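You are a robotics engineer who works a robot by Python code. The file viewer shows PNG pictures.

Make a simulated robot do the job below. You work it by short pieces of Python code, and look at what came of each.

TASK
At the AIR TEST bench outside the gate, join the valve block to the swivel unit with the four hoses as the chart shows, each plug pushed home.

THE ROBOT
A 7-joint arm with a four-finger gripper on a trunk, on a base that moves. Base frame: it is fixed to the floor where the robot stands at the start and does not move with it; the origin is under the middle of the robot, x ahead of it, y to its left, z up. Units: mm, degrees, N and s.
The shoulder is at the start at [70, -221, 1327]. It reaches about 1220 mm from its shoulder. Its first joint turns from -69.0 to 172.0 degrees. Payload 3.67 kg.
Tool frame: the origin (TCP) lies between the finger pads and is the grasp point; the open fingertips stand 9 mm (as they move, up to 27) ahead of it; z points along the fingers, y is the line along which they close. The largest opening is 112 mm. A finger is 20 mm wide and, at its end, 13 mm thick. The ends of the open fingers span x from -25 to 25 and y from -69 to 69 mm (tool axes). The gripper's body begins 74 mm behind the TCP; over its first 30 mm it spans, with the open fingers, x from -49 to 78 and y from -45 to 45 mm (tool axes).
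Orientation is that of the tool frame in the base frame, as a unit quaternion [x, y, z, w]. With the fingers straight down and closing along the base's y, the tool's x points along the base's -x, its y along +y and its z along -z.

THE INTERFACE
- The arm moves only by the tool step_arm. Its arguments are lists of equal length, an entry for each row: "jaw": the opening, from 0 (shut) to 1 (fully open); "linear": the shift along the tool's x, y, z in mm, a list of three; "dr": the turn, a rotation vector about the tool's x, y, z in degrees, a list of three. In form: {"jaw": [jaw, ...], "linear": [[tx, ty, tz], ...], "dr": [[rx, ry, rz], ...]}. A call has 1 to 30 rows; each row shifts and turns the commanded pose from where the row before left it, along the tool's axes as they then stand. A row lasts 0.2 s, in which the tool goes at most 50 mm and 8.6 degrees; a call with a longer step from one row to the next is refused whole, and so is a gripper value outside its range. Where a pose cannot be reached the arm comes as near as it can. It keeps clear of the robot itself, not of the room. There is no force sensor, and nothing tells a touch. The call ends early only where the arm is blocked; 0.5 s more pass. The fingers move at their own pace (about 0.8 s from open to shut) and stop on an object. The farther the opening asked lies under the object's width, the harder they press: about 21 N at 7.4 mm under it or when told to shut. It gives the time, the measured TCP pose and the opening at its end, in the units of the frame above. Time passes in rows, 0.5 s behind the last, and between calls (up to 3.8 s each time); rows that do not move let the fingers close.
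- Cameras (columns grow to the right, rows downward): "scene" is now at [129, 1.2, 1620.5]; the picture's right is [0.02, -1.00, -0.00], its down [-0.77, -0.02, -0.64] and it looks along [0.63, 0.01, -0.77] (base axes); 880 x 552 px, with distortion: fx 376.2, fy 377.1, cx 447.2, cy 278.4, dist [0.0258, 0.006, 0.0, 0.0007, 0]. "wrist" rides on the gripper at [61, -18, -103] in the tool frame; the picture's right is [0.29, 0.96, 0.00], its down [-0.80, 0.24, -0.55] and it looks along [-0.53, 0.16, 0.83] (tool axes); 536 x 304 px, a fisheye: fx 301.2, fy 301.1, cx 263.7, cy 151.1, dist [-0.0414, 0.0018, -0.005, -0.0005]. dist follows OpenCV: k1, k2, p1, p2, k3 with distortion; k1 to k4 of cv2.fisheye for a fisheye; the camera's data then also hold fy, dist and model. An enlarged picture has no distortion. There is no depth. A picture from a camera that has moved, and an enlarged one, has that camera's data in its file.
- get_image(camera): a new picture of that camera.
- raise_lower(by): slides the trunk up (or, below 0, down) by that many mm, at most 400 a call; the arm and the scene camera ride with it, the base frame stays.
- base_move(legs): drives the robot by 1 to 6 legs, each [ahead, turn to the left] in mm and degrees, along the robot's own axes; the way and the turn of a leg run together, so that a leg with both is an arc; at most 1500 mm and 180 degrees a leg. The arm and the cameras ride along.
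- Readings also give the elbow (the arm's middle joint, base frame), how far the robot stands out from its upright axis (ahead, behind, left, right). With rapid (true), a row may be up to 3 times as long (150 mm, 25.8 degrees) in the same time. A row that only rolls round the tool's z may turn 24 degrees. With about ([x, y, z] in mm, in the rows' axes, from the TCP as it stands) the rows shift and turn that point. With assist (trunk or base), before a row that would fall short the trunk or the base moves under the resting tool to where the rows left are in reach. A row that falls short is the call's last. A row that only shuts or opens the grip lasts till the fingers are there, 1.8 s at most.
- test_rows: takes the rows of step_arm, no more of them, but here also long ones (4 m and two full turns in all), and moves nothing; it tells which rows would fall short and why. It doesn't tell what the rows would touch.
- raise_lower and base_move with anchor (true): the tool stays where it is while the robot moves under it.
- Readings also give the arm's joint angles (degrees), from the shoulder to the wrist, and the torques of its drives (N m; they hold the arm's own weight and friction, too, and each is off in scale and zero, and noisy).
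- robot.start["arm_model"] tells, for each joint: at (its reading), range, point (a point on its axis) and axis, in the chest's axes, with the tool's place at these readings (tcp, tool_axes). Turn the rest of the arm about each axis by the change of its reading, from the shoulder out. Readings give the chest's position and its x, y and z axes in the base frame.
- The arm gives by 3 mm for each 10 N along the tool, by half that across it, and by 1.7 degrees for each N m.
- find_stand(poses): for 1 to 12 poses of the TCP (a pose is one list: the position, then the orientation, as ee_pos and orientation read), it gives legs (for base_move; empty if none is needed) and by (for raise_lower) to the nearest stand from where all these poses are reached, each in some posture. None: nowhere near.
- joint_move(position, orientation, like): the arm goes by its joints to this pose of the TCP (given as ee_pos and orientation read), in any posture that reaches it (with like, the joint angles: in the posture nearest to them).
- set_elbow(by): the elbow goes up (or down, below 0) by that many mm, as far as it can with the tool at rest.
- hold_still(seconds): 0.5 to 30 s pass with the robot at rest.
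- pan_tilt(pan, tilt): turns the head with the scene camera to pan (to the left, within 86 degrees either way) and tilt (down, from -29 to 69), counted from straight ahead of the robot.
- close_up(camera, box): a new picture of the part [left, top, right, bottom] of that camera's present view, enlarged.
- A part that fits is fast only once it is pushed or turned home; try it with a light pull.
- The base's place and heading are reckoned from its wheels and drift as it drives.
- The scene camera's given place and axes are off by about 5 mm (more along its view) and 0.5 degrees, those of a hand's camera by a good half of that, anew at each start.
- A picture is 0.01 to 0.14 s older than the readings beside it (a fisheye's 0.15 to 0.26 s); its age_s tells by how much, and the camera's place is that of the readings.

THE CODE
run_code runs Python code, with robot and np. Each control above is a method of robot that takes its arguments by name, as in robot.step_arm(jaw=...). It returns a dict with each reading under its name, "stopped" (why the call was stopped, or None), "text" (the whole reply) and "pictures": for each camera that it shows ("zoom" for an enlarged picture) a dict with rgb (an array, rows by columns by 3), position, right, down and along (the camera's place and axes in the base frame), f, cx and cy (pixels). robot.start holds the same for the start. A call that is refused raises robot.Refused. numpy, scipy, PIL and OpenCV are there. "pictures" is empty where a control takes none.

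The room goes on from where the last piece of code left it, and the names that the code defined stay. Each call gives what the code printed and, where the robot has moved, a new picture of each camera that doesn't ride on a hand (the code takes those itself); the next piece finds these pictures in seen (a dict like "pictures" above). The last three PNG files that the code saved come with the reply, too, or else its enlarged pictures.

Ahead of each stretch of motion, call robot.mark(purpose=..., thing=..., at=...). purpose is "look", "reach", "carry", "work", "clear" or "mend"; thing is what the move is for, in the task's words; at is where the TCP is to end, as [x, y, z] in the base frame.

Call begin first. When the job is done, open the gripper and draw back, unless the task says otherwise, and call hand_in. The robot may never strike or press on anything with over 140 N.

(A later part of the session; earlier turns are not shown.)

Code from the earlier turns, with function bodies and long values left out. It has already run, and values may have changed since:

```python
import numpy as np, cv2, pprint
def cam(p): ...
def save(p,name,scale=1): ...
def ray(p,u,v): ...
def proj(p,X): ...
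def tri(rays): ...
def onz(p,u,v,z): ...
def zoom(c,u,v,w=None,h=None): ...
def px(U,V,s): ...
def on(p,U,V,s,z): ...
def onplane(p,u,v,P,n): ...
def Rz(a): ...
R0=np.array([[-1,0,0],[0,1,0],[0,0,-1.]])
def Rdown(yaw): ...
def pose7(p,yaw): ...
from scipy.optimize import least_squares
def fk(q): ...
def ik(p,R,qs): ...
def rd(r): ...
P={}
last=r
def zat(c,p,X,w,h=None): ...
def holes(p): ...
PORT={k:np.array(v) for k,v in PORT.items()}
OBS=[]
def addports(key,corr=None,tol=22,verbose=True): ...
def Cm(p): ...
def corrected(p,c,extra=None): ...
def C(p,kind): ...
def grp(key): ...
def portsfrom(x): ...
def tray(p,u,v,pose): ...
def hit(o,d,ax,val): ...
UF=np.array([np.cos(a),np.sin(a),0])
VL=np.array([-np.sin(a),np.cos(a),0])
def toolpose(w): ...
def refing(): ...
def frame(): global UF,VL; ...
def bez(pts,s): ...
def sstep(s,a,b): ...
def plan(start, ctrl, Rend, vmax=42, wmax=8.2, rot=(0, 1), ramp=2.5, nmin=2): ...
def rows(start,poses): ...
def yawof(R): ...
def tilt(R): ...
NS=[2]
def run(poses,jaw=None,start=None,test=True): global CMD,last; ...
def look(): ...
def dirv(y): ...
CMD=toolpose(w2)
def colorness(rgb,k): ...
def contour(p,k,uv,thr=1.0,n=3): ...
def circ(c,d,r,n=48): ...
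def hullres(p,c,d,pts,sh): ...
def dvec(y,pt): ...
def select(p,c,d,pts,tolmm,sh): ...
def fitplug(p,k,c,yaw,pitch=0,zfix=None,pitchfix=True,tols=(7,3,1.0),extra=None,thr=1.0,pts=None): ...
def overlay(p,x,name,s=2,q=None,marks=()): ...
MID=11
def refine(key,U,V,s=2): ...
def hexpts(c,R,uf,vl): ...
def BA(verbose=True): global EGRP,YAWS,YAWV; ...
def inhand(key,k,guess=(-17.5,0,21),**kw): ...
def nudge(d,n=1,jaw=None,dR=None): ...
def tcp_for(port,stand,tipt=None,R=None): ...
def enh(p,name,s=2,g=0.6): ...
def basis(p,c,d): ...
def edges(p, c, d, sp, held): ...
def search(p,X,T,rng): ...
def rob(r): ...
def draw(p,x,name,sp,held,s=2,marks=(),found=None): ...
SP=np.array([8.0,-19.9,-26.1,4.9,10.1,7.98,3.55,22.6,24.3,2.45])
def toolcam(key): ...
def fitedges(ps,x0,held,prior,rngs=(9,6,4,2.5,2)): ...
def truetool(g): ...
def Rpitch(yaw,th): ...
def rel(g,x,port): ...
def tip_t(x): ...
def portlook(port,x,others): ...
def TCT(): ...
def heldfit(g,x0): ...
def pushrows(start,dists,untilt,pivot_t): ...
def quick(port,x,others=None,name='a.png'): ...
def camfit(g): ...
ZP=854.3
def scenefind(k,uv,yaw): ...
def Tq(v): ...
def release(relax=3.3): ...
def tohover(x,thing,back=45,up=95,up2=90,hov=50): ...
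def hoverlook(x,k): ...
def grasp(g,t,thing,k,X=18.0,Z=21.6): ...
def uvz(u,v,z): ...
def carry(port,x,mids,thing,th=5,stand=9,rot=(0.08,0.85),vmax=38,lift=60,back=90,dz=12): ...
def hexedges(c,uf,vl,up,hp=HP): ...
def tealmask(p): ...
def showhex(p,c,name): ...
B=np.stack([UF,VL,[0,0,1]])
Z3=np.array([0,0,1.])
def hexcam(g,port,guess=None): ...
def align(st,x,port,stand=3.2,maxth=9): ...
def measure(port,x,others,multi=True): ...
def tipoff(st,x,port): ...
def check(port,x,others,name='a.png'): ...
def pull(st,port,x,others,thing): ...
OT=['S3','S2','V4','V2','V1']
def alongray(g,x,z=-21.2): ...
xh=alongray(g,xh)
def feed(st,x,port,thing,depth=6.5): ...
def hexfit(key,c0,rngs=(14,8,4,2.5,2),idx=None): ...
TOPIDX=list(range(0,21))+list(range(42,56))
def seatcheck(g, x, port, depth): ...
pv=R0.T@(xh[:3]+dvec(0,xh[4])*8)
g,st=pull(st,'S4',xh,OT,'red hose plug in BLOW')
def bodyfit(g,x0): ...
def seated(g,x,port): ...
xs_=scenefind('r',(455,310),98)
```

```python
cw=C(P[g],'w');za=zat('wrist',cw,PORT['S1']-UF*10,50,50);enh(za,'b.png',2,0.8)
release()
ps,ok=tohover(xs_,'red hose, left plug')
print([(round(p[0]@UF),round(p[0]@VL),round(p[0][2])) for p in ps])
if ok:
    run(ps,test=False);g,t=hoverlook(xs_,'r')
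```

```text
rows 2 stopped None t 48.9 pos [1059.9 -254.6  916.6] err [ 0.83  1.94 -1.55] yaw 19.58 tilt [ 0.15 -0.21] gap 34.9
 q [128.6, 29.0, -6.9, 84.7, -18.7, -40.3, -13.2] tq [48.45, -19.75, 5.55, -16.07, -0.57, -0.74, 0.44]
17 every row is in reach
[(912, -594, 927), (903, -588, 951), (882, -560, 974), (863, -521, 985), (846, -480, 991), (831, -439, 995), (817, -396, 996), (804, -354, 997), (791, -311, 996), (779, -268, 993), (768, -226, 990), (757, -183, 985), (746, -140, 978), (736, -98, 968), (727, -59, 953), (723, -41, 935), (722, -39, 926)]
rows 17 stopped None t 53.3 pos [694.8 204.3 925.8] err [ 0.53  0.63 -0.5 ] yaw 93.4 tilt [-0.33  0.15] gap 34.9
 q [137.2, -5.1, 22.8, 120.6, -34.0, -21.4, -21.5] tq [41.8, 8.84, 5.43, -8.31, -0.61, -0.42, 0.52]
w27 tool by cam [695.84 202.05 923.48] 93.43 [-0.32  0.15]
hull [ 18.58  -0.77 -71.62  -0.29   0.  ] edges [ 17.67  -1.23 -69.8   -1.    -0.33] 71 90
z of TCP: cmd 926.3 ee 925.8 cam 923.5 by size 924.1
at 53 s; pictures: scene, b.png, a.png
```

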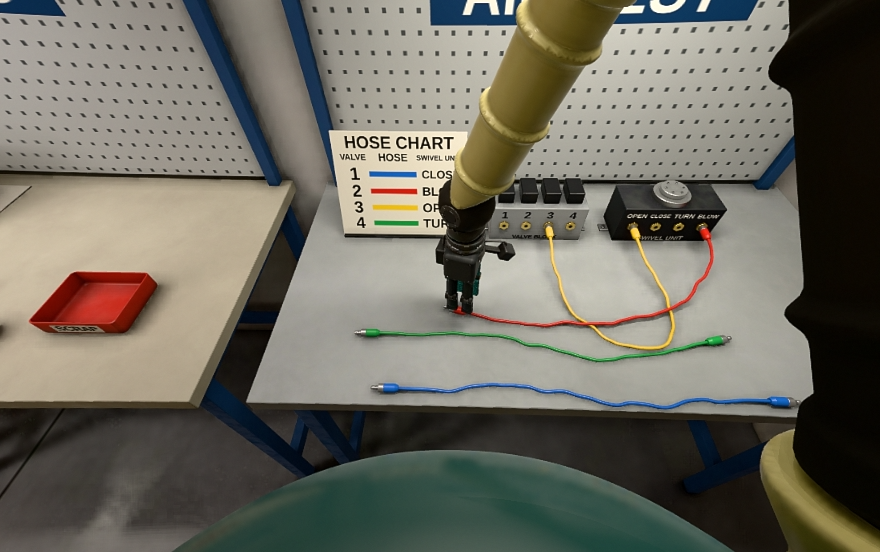

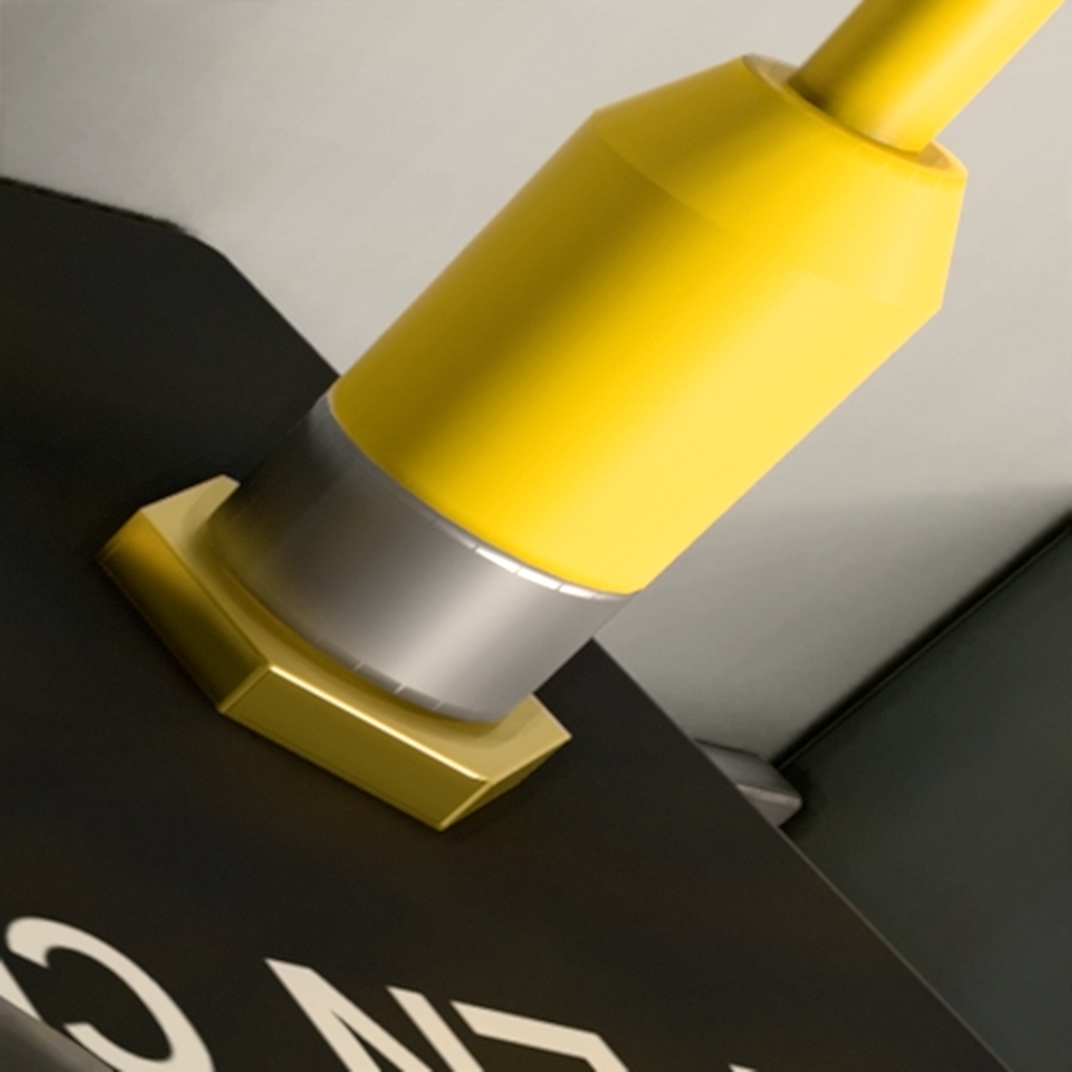

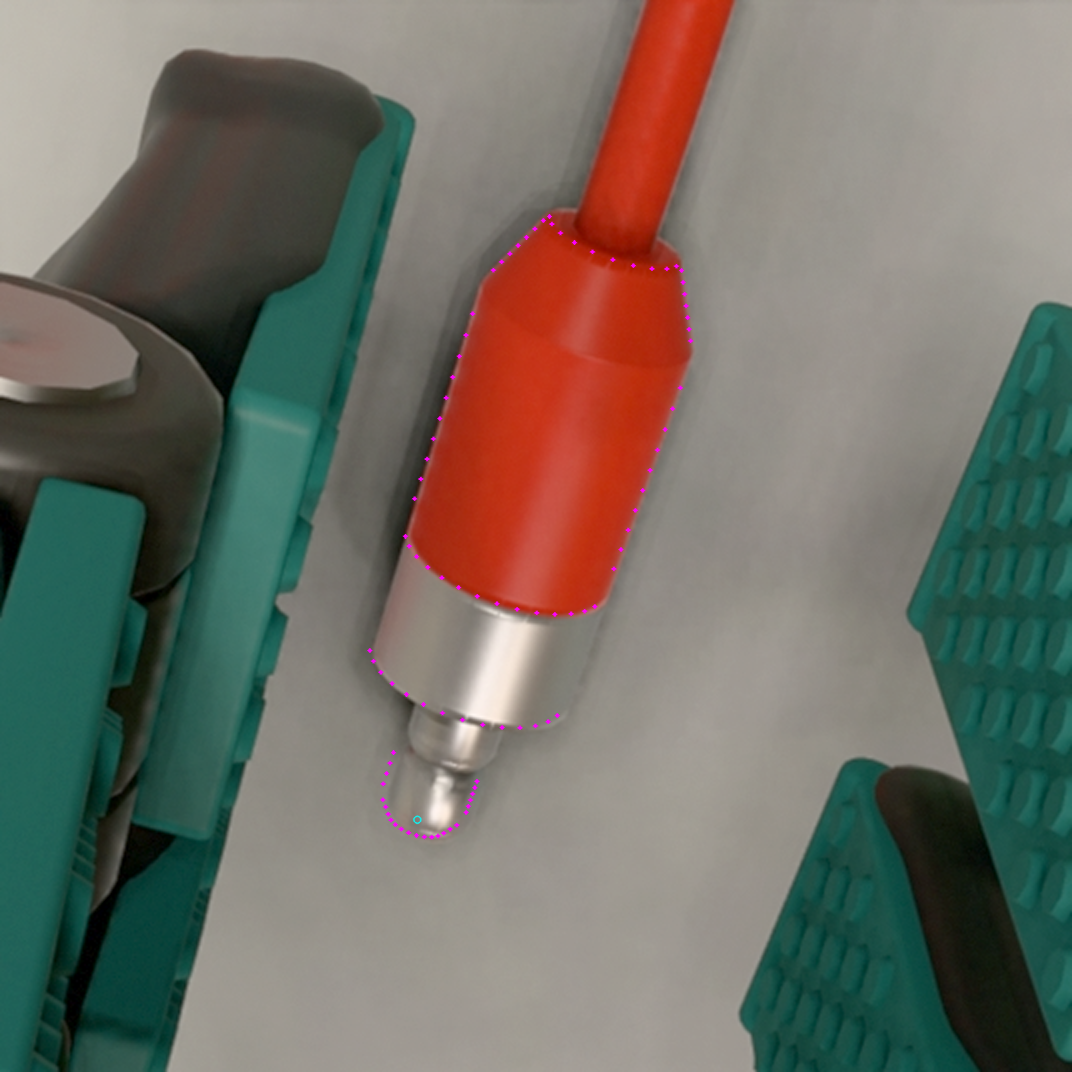

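```python
t[3]=-0.3
g,xh=grasp(g,t,'red hose, left plug','r',X=17.3)
```

```text
ring [695.03 220.92 854.25] move [  0.66   0.47 -48.8 ]
rows 6 stopped None t 55.1 pos [697.1 204.4 877.6] err [1.12 0.76 1.75] yaw 93.49 tilt [0. 0.] gap 15.6
 q [132.9, -8.3, 20.3, 119.3, -34.8, -16.5, -20.5] tq [39.88, 6.69, 4.74, -6.22, -0.28, -0.34, 0.43]
w28 tool by cam [697.46 203.   877.49] 93.32 [0.08 0.  ]
w28 held [ 16.57   0.9  -21.53  -1.74  -1.22] 69 92
at 55 s; pictures: scene, a.png
```

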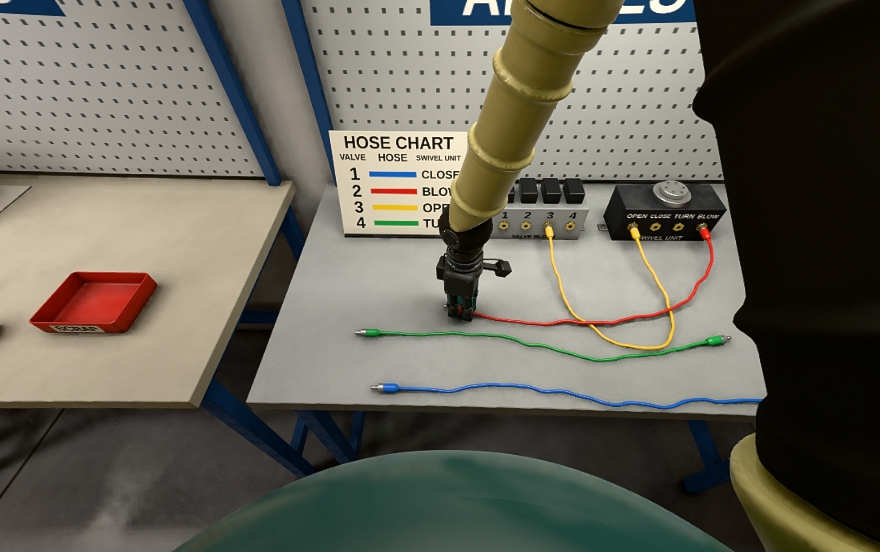

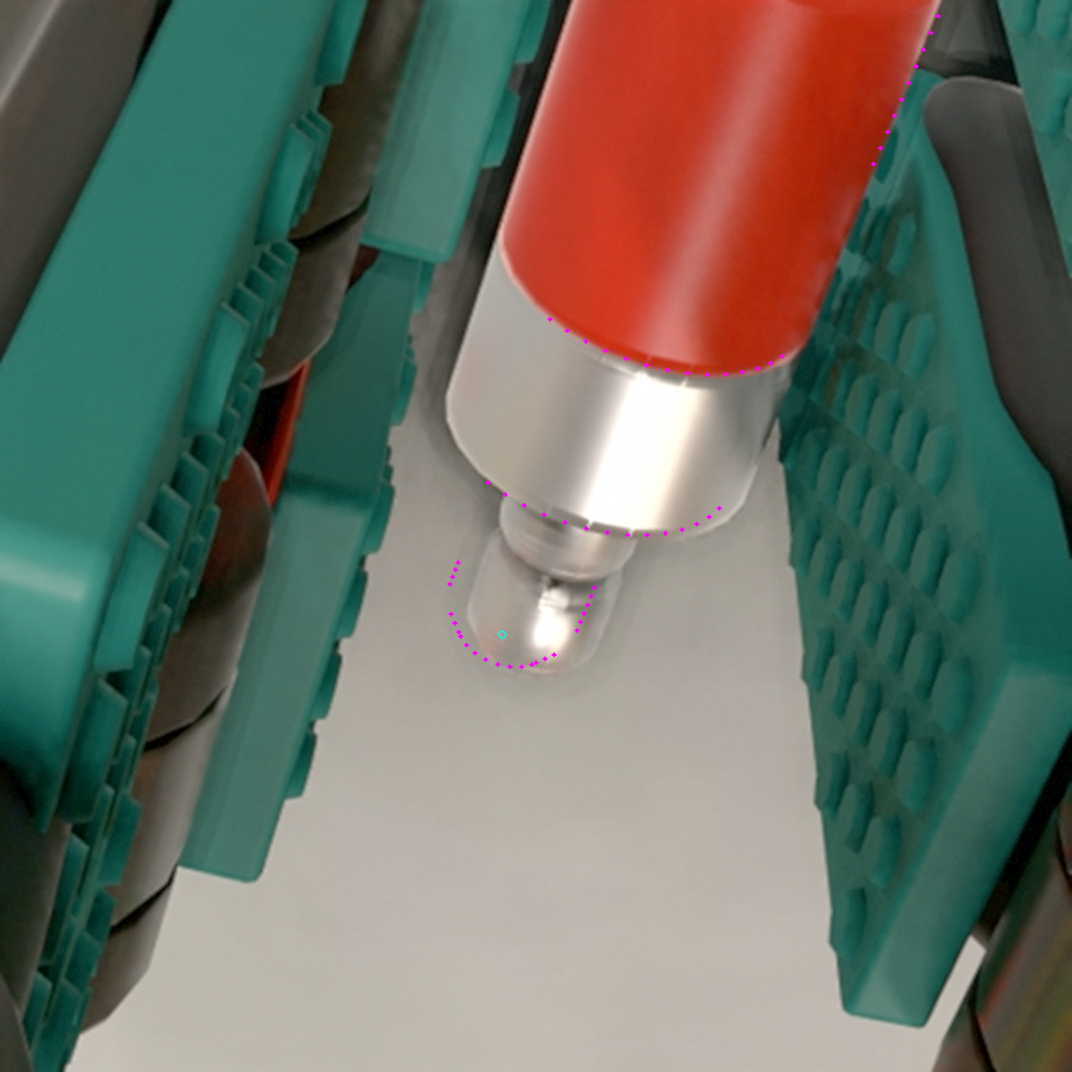

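```python
def heldlook(x0):
    w=look();g='w%d'%NS[0];tp=toolpose(w);cw=C(w,'w')
    P[g+'Q']=zat('wrist',cw,tp[0]+tp[1]@np.array([-32,0,20]),100,100);P[g+'T']=zat('wrist',cw,tp[0]+tp[1]@np.array([3,0,24]),100,100)
    x=heldfit(g,x0);draw(toolcam(g+'Q'),x,'b.png',SP,True);return g,x
g,xh=heldlook([16.8,-0.2,-21.3,0,0]);xg_=xh.copy()
OT=['S3','S2','V4','V1']
if abs(xh[1])<0.7 and 15.6<xh[0]<19 and abs(xh[4])<3:
  if carry('V2',alongray(g,xh),[],'red hose, left plug to valve 2',th=0,stand=8,back=100,dz=12,lift=70,rot=(0.08,0.88)):
    g,xh,st=measure('V2',xh,OT)
```

```text
w29 tool by cam [697.46 203.   877.49] 93.32 [0.08 0.  ]
w29 held [ 16.5    0.96 -21.44  -1.4   -1.23] 73 92
at 55 s; pictures: b.png
```

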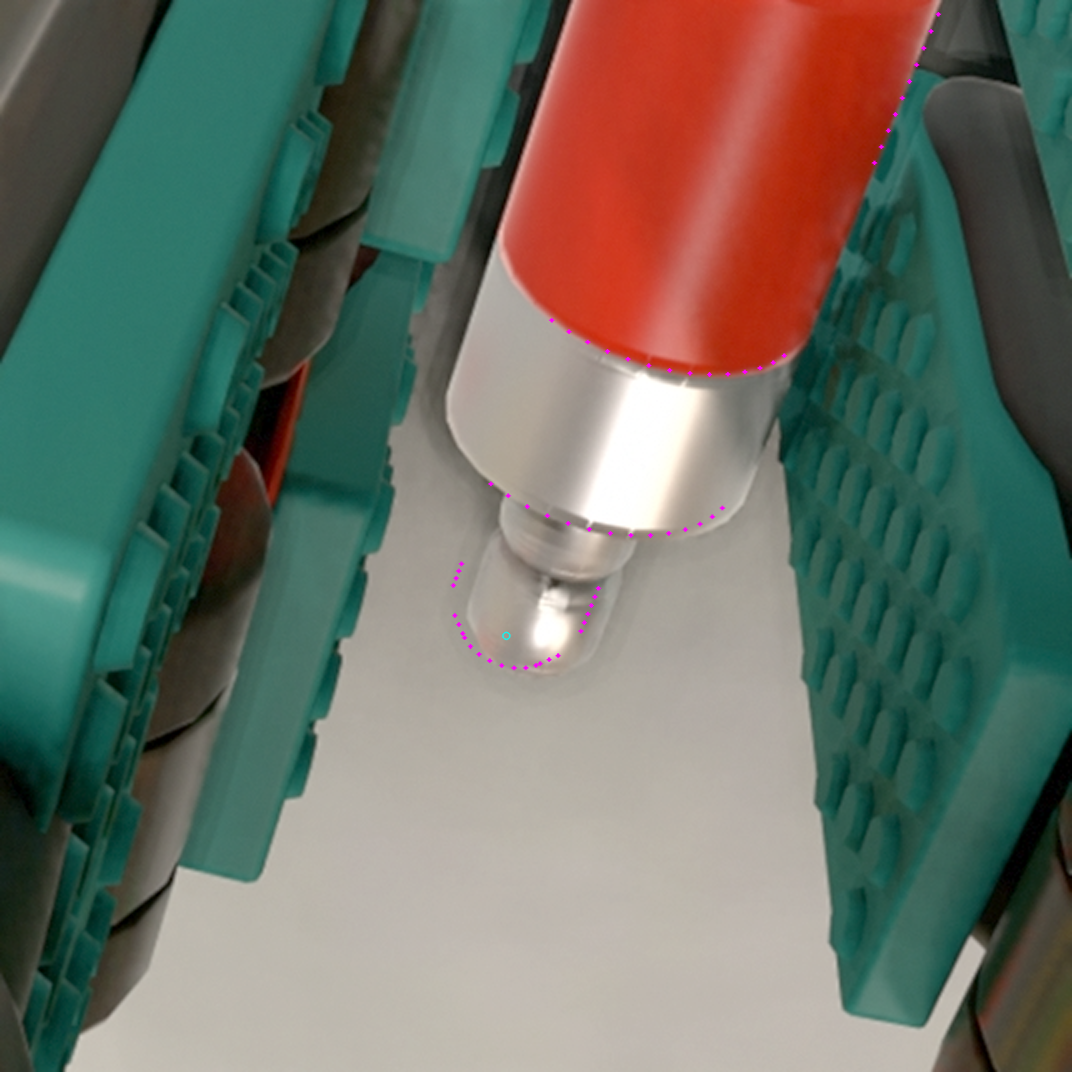

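```python
xh=np.array([16.6,-0.2,-21.3,0,0])
if carry('V2',xh,[],'red hose, left plug to valve 2',th=0,stand=8,back=100,dz=12,lift=70,rot=(0.08,0.88)):
    g,xh,st=measure('V2',xh,OT);save(P[g],'w.png',1.5)
```

```text
[(725, -40, 883, 74), (728, -46, 899, 73), (737, -63, 915, 67), (748, -82, 923, 59), (759, -98, 926, 51), (769, -112, 928, 44), (780, -126, 929, 36), (792, -138, 929, 28), (806, -151, 928, 20), (821, -163, 927, 13), (842, -176, 925, 5), (868, -185, 921, 0), (886, -188, 919, 0), (891, -188, 918, 0)]
every row is in reach
rows 14 stopped None t 58.5 pos [901.8 120.5 918.3] err [-1.53  1.59  0.  ] yaw 19.7 tilt [ 0.06 -0.34] gap 16.1
 q [130.9, -0.9, 6.0, 101.9, -8.3, -29.0, 11.7] tq [50.87, 0.49, 4.24, -12.16, -0.47, -0.31, 0.38]
held [ 16.33  -0.27 -21.3    1.13  -0.18] 91 99
w30 ports ['V4'] pose corr [-0.65 -0.19 -0.61 -0.    0.02 -0.01] cost 0.6
 ports corr [-0.68  0.04 -0.61]
w30 tip-port (u,v,z) [-9.42  2.71 -2.01] ring [-33.72   2.17  -2.01] plug yaw,pitch 1.3 0.0
w30 hex corr [-1.96  0.32  0.64] 50 52
w30 tip-port (u,v,z) [-10.67   2.99  -0.73] ring [-34.96   2.45  -0.75] plug yaw,pitch 1.3 0.0
lag [-2.47  2.5  -0.81] tilt [ 0.   -0.22]
at 58 s; pictures: scene, a.png, w.png
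```

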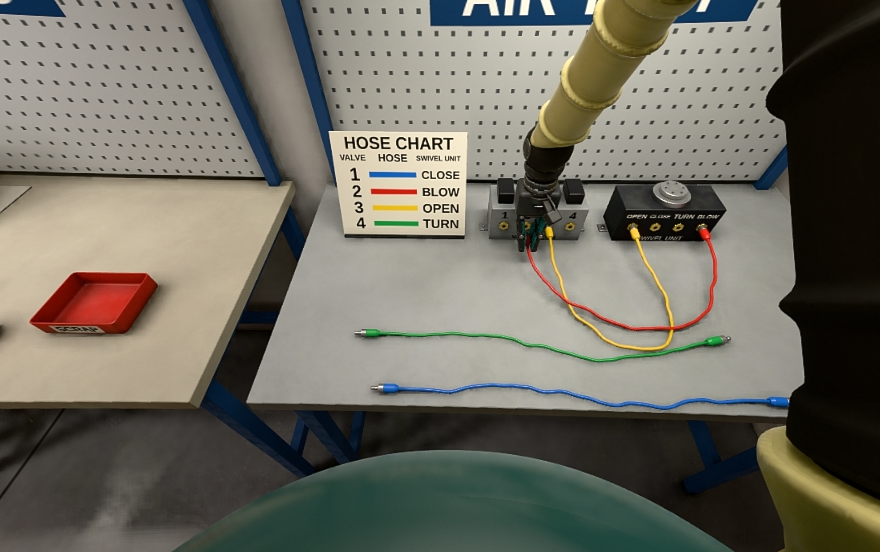

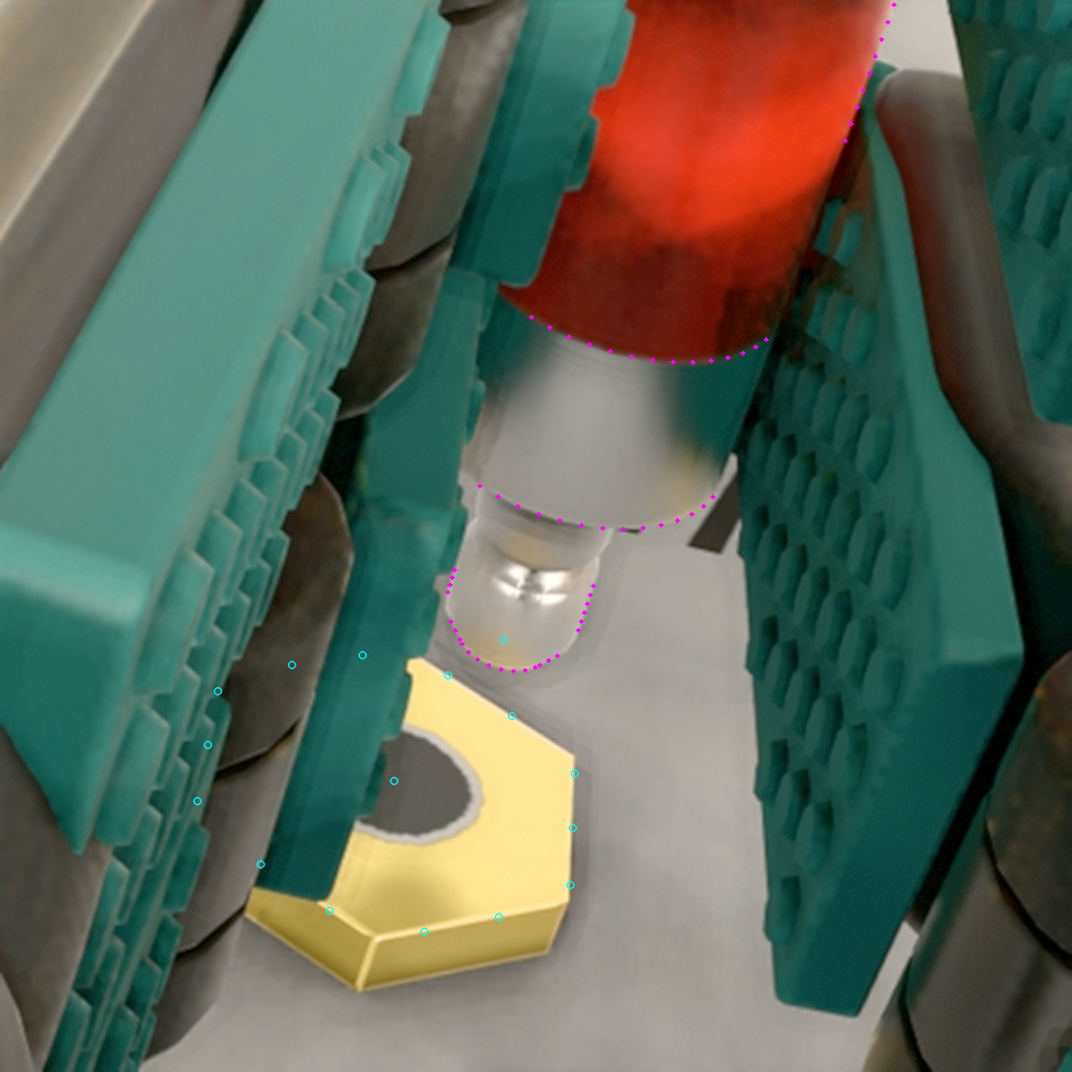

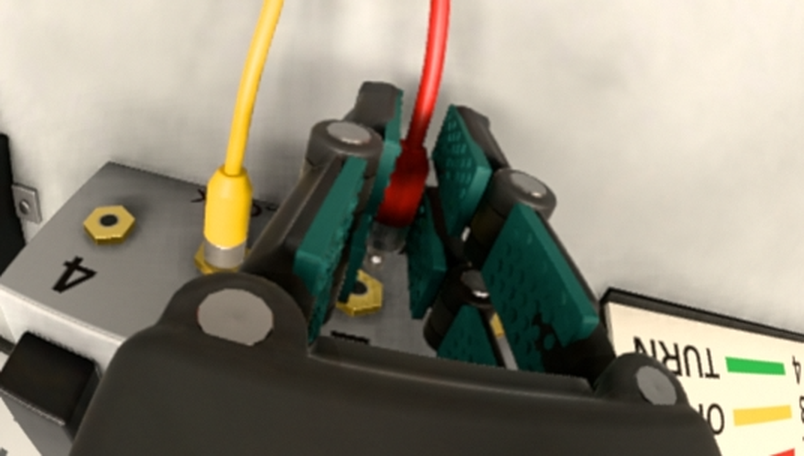

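```python
def twoport(g,x,port):
    e,c,p=hexcam(g,port,EGRP[g][:3]);OBS[:]=[o for o in OBS if not(o[0]==g+'Q')];OBS.append((g+'Q',port,*proj(p,c)[0]))
    camfit(g);rel(g,x,port);EGRP[g][:3]=0.7*EGRP[g][:3]+0.3*e;return rel(g,x,port)
st=twoport(g,xh,'V2')
o=tipoff(st,xh,'V2')
if abs(o[2]+0.9)<0.9:
    feed(st,xh,'V2','red hose plug into valve 2')
    g,st=check('V2',xh,OT);c,p=seatcheck(g,xh,'V2',4.5)
```

```text
w30 hex corr [-2.05  0.3   0.73] 50 51
w30 ports ['V2', 'V4'] pose corr [-1.55  0.08  0.19 -0.01  0.01  0.01] cost 1.3
w30 tip-port (u,v,z) [-10.18   3.27  -1.2 ] ring [-34.47   2.72  -1.22] plug yaw,pitch 1.3 0.0
w30 tip-port (u,v,z) [-10.36   3.18  -1.04] ring [-34.65   2.63  -1.05] plug yaw,pitch 1.3 0.0
rows 5 stopped None t 59.9 pos [916.2 122.5 920.1] err [-1.16 -0.83  1.87] yaw 19.81 tilt [-0.07 -0.25] gap 16.1
 q [130.0, -0.4, 5.9, 99.5, -8.4, -30.8, 11.1] tq [52.42, 0.5, 4.0, -18.02, -0.65, 0.45, 0.44]
w31 ports ['V4'] pose corr [-0.82 -0.21 -0.63 -0.    0.02 -0.01] cost 0.8
w31 tip-port (u,v,z) [ 4.55 -0.47  0.17] ring [-19.74  -1.05   0.25] plug yaw,pitch 1.4 -0.2
lag [-1.87 -0.5   0.33] tilt [0.05 0.02]
nut fit 28 28 shift from guess [ 0.47  0.22 -0.7 ] depth 4.03 tcp-cmd [-2.39 -0.15  0.84]
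at 60 s; pictures: scene, a.png
```

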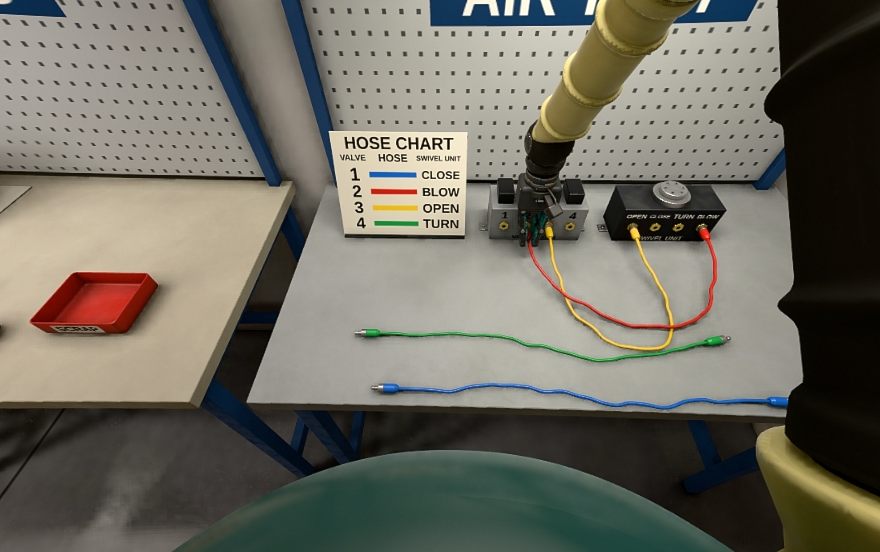

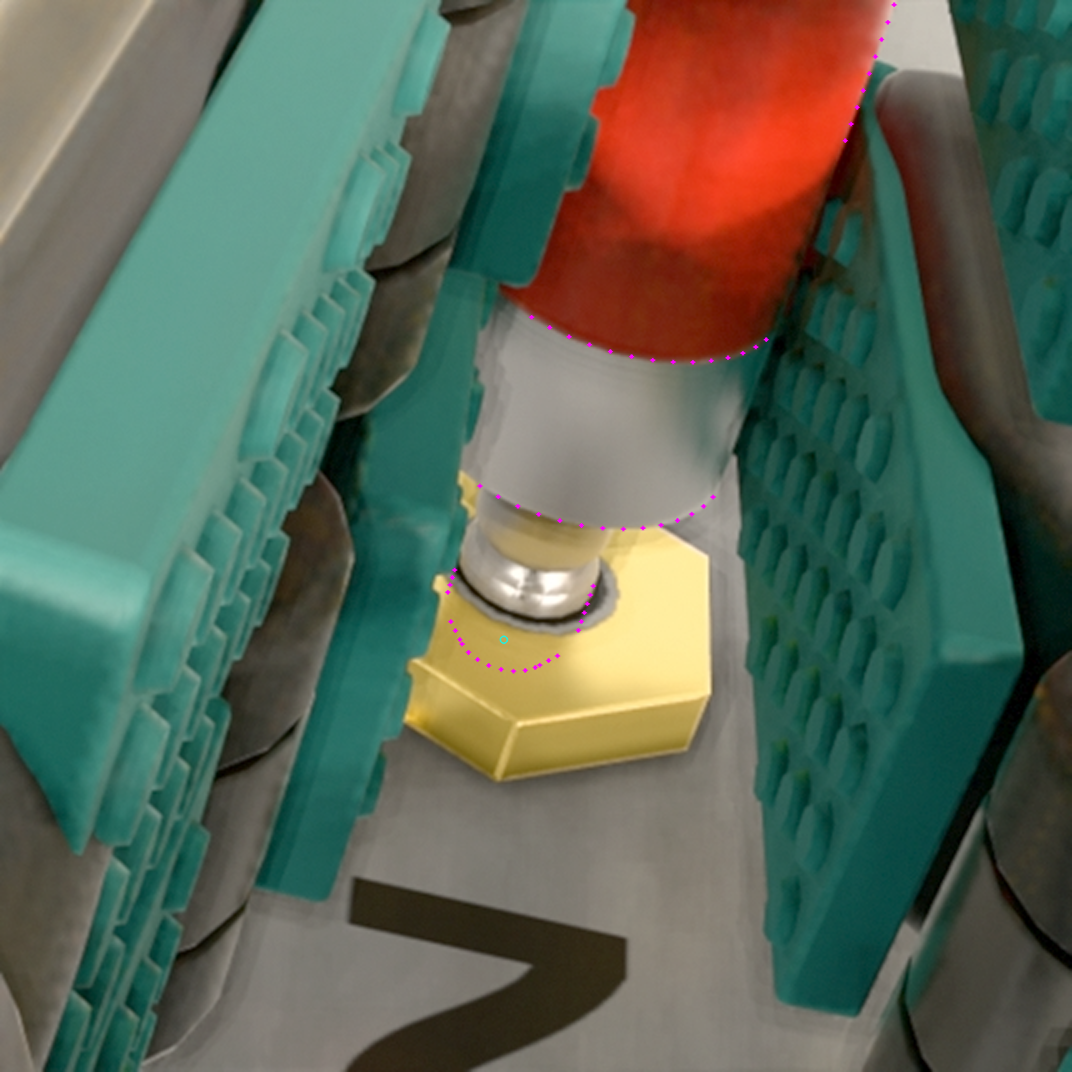

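```python
pv=R0.T@(xh[:3]+dvec(0,xh[4])*8)
ps=pushrows(CMD,[3.5,8,12,15.5,17.5],[0,0,0.3,0.6,0.8],pv);ps=[(p+VL*0.1*(i+1),R) for i,(p,R) in enumerate(ps)]
run(ps,test=False)
g,st=check('V2',xh,OT);y=seated(g,xh,'V2')
```

```text
rows 5 stopped None t 61.3 pos [925.3 125.5 919.8] err [-8.12 -4.02  1.91] yaw 19.34 tilt [-0.04  0.23] gap 15.7
 q [129.0, -0.4, 6.0, 97.3, -8.1, -32.5, 11.1] tq [58.34, 1.25, 4.26, -33.89, -1.23, 4.29, 0.43]
w32 ports ['V4'] pose corr [-0.07  0.01 -0.06  0.    0.   -0.  ] cost 0.0
w32 tip-port (u,v,z) [14.6  -0.42 -0.29] ring [-9.69 -0.88 -0.07] plug yaw,pitch 1.1 -0.5
lag [-8.9  -0.8   0.44] tilt [-0.05  0.34]
w32 body [ 16.13  -0.26 -21.33   0.37  -0.27]
nut fit 14 19 shift from guess [-0.63  0.03  0.35] depth 14.63 tcp-cmd [-8.69 -0.02  0.3 ]
at 61 s; pictures: scene, a.png
```

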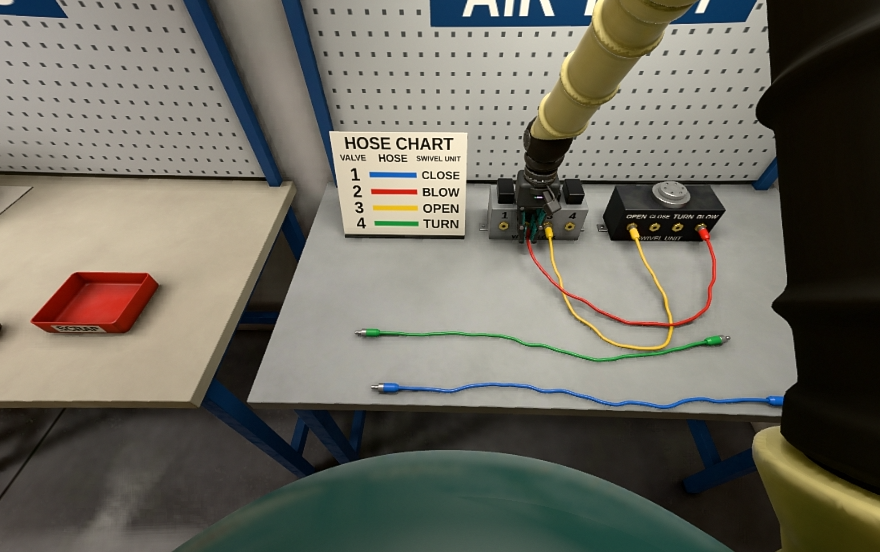

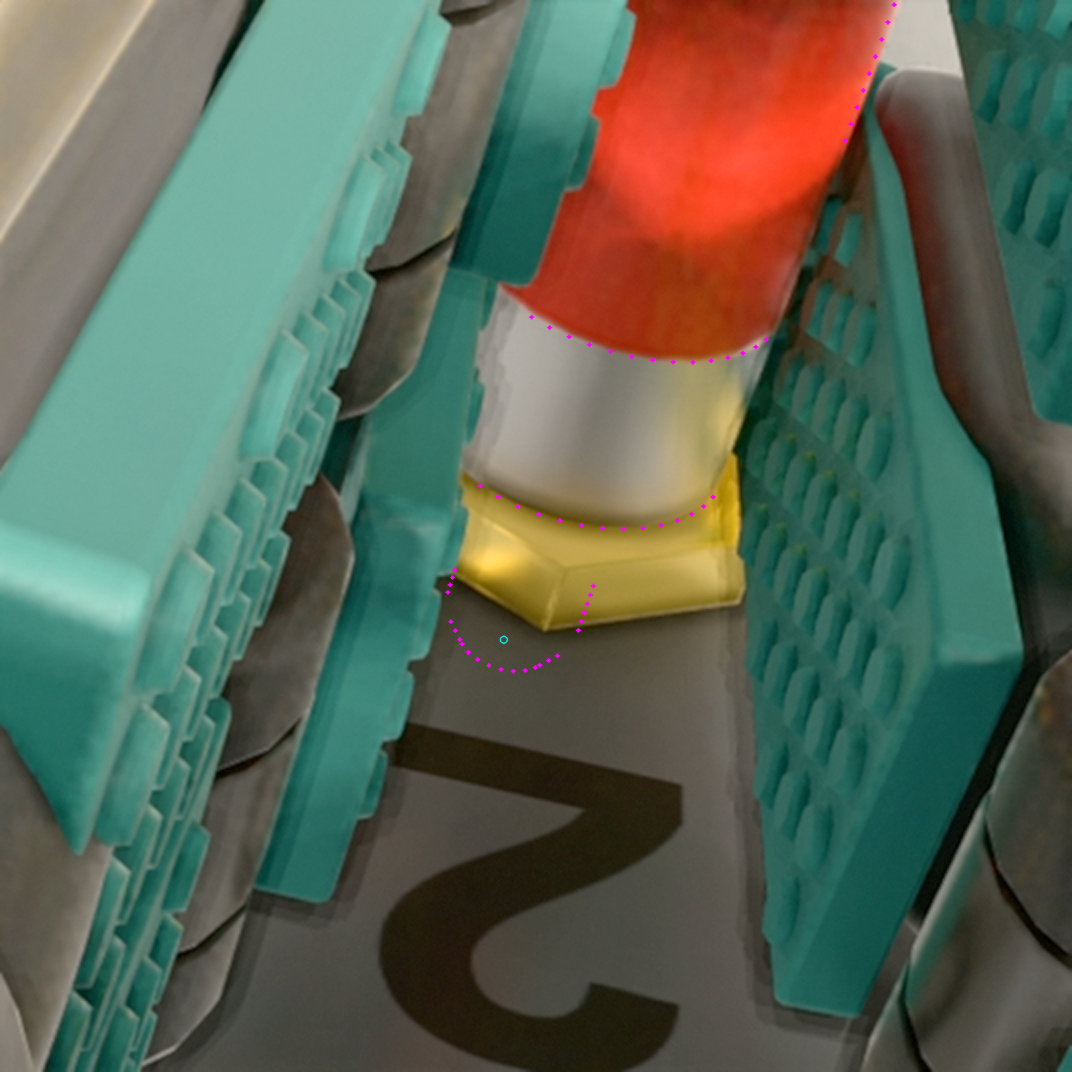

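```python
g,st=pull(st,'V2',xh,OT,'red hose plug in valve 2');y=seated(g,y,'V2')
xs_=scenefind('g',(716,341),-64)
sc=robot.get_image(camera='scene')['pictures']['scene']
save(zoom('scene',630,290,260),'b.png',1.5)
```

```text
rows 3 stopped None t 62.1 pos [924.9 125.3 919.3] err [ 3.18 -0.09  1.07] yaw 19.34 tilt [-0.13 -0.6 ] gap 15.7
 q [129.7, -0.5, 5.9, 98.5, -8.2, -30.9, 11.1] tq [49.69, 0.61, 4.2, -8.16, -0.32, -1.76, 0.46]
w33 ports ['V4'] pose corr [ 0.42 -1.17  0.78 -0.02 -0.02 -0.01] cost 1.4
w33 tip-port (u,v,z) [14.55  0.07  0.28] ring [-9.75 -0.41  0.18] plug yaw,pitch 1.1 0.2
lag [ 3.17 -0.35  0.13] tilt [-0.07 -0.41]
w33 body [ 15.65  -0.26 -21.28   0.28  -0.04]
nut fit 14 19 shift from guess [-0.51 -0.02  0.41] depth 14.51 tcp-cmd [ 3.81  0.01 -0.54]
scene fit [ 809.06 -288.48  854.3   -55.56    0.  ] 328 0.25 uv 667 -541
at 62 s; pictures: scene, a.png, s.png, b.png
```

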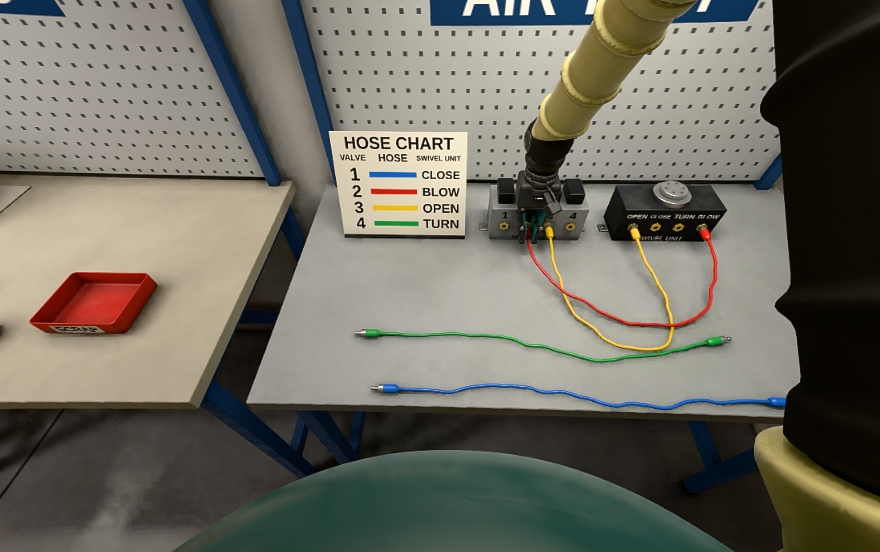

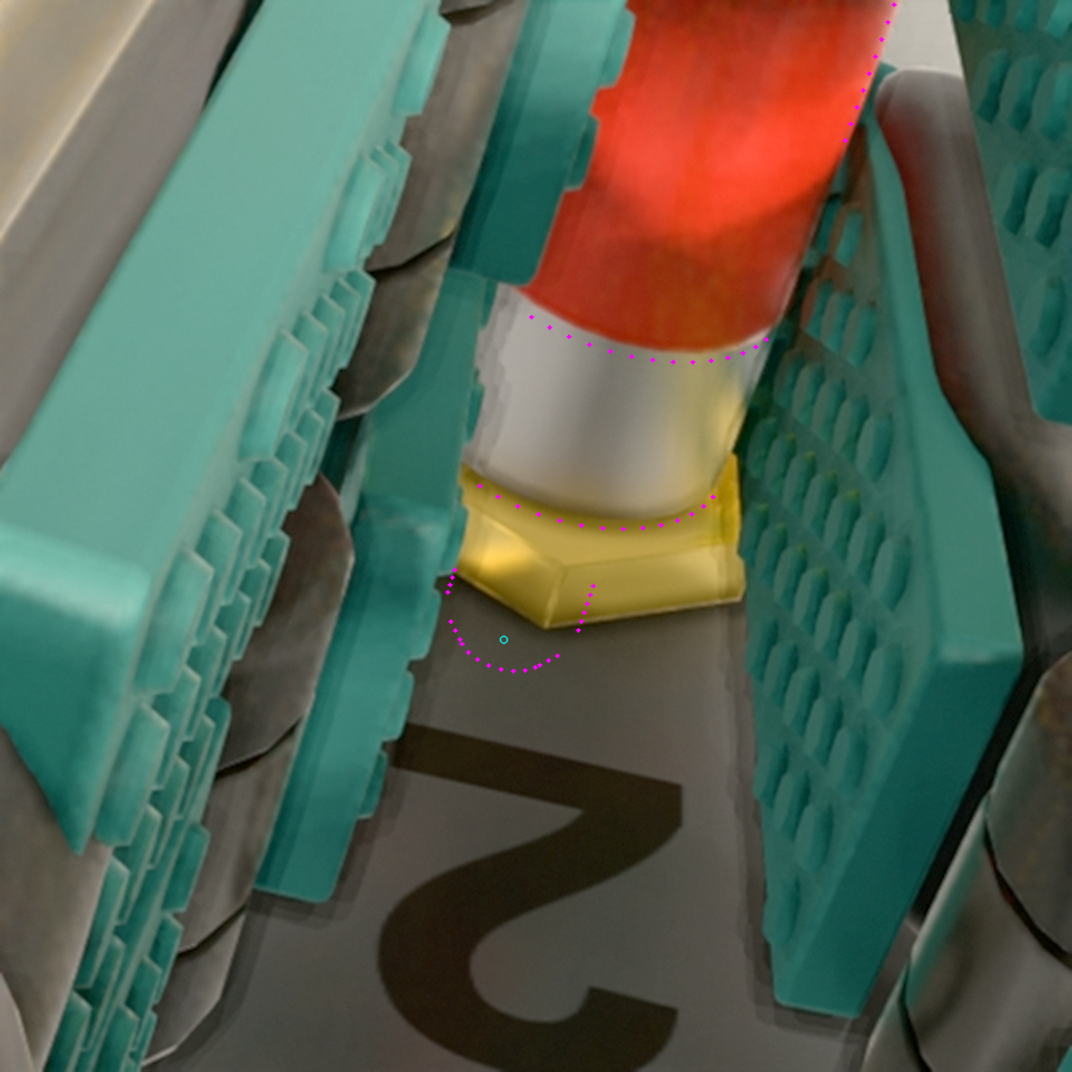

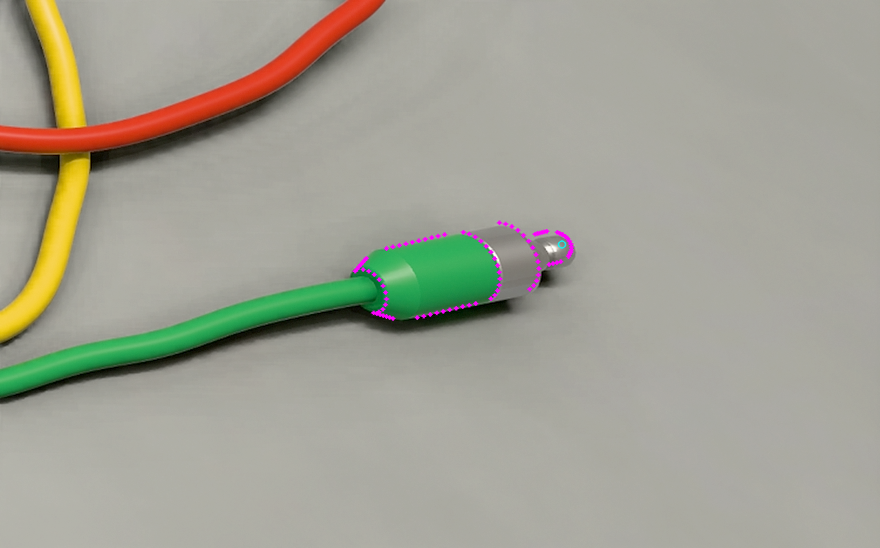

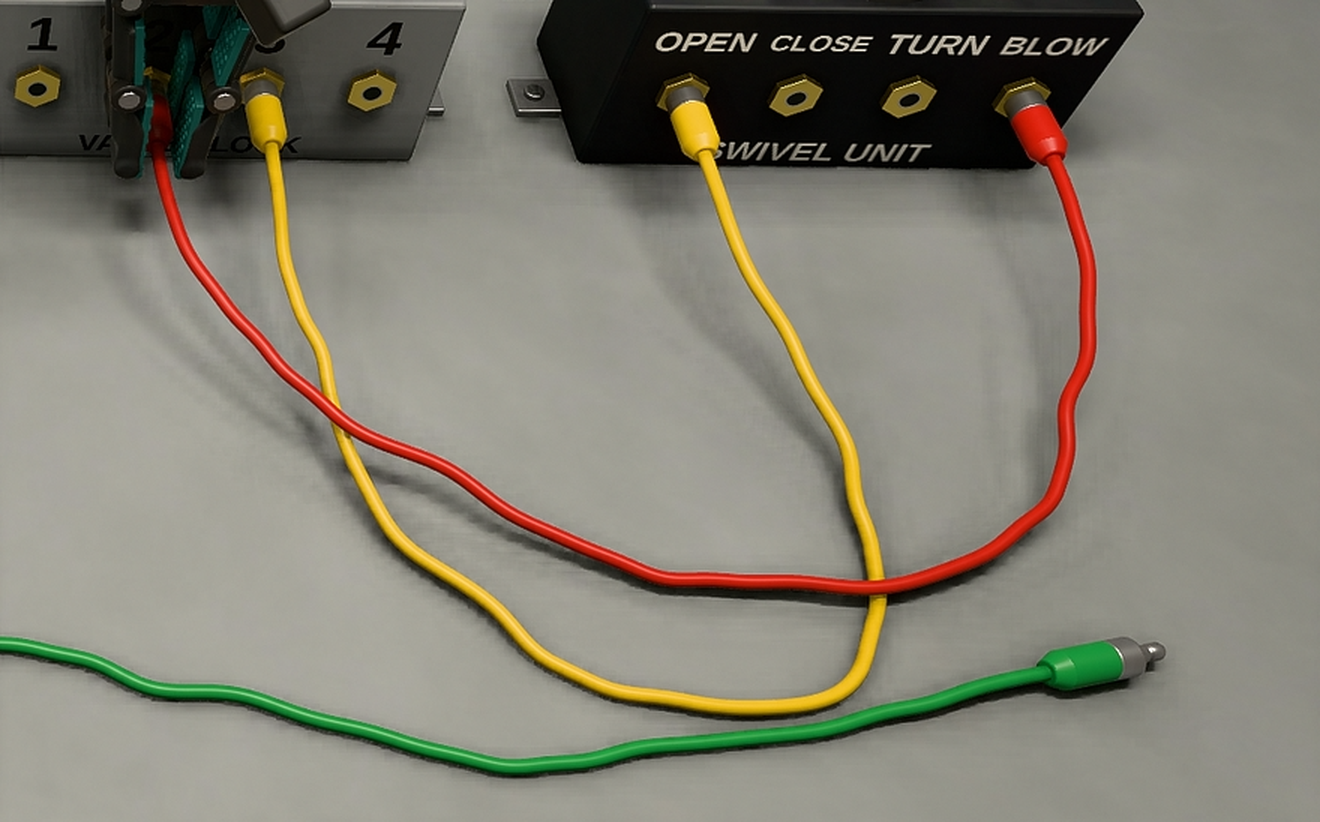

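```python
THR={'y':1.0,'r':1.0,'g':1.35,'b':1.2}
def scenefind(k,uv,yaw):
    z=zoom('scene',uv[0],uv[1],100);p=C(z,'s');s=robot.get_image(camera='scene')['pictures']['scene']
    m=onz(C(s,'s'),uv[0],uv[1],ZP);c=m+dirv(yaw)*MID
    x,q,e=fitplug(p,k,c,yaw,zfix=ZP,tols=(10,5,2,1),thr=THR[k]);print('scene hull',x,len(q),round(e,2))
    x,ni,nt,sd=fitedges([p],x,False,lambda x:[(x[2]-ZP)/0.01,x[4]/0.01],rngs=(2.5,1.5,1));print('scene edges',x,ni,nt,'uv',round(x[:3]@UF),round(x[:3]@VL));draw(p,x,'s.png',SP,False,s=1);return x
def hoverlook(x,k):
    w=look();g='w%d'%NS[0];P[g+'P']=zat('wrist',C(w,'w'),x[:3]-3*dirv(x[3]),120,120);p=C(P[g+'P'],'w')
    y,q,e=fitplug(p,k,x[:3],x[3],zfix=ZP,tols=(8,4,2),thr=THR[k]);y,q,e=fitplug(p,k,y[:3],y[3],tols=(2,1),thr=THR[k])
    tp=toolpose(w);A=tp[1]@R0.T;t0=np.r_[A.T@(y[:3]-tp[0]),y[3]-yawof(tp[1]),0]
    t,ni,nt,sd=fitedges([toolcam(g+'P')],t0,False,lambda x:[x[4]/0.7],rngs=(5,3,2))
    print('hull',t0,'edges',t,ni,nt);print('z of TCP: cmd',round(CMD[0][2],1),'ee',last['ee_pos'][2],'cam',round(tp[0][2],1),'by size',round(ZP-t[2],1))
    draw(toolcam(g+'P'),t,'a.png',SP,False);return g,t
xs_=scenefind('g',(716,341),-60)
release(4.6)
ps,ok=tohover(xs_,'green hose, right plug')
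print([(round(p[0]@UF),round(p[0]@VL),round(p[0][2])) for p in ps])
if ok:
    run(ps,test=False);g,t=hoverlook(xs_,'g');save(P[g],'w.png',1.5)
```

```text
scene hull [ 809.66 -288.46  854.3   -55.7    -0.  ] 261 0.25
scene edges [ 808.57 -288.77  854.3   -57.49    0.  ] 93 95 uv 667 -541
rows 2 stopped None t 63.0 pos [927.3 126.1 918.2] err [ 1.24 -0.82 -0.03] yaw 19.45 tilt [-0.21 -0.15] gap 35.0
 q [129.3, -0.4, 6.0, 97.7, -8.1, -31.8, 11.0] tq [50.78, 1.0, 5.23, -13.67, -0.19, -0.29, 0.46]
15 every row is in reach
[(914, -188, 927), (904, -191, 951), (877, -212, 976), (848, -242, 988), (823, -273, 994), (802, -300, 996), (783, -327, 997), (765, -353, 996), (748, -380, 994), (730, -408, 990), (711, -439, 984), (690, -475, 974), (671, -508, 955), (663, -522, 935), (663, -524, 926)]
rows 15 stopped None t 66.4 pos [ 797.5 -275.5  927.3] err [-1.4  -1.91  1.  ] yaw -57.74 tilt [-0.2   0.11] gap 35.0
 q [143.0, 17.5, -26.5, 123.9, 11.9, -16.1, 34.5] tq [35.15, -18.95, 2.65, -8.1, -0.29, -0.4, 0.47]
w34 tool by cam [ 799.59 -275.53  927.  ] -57.79 [-0.04  0.22]
hull [ 19.31   3.79 -81.41   0.11   0.  ] edges [ 14.77   2.27 -70.79   0.38   0.42] 91 95
z of TCP: cmd 926.3 ee 927.3 cam 927.0 by size 925.1
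at 66 s; pictures: scene, s.png, a.png, w.png
```

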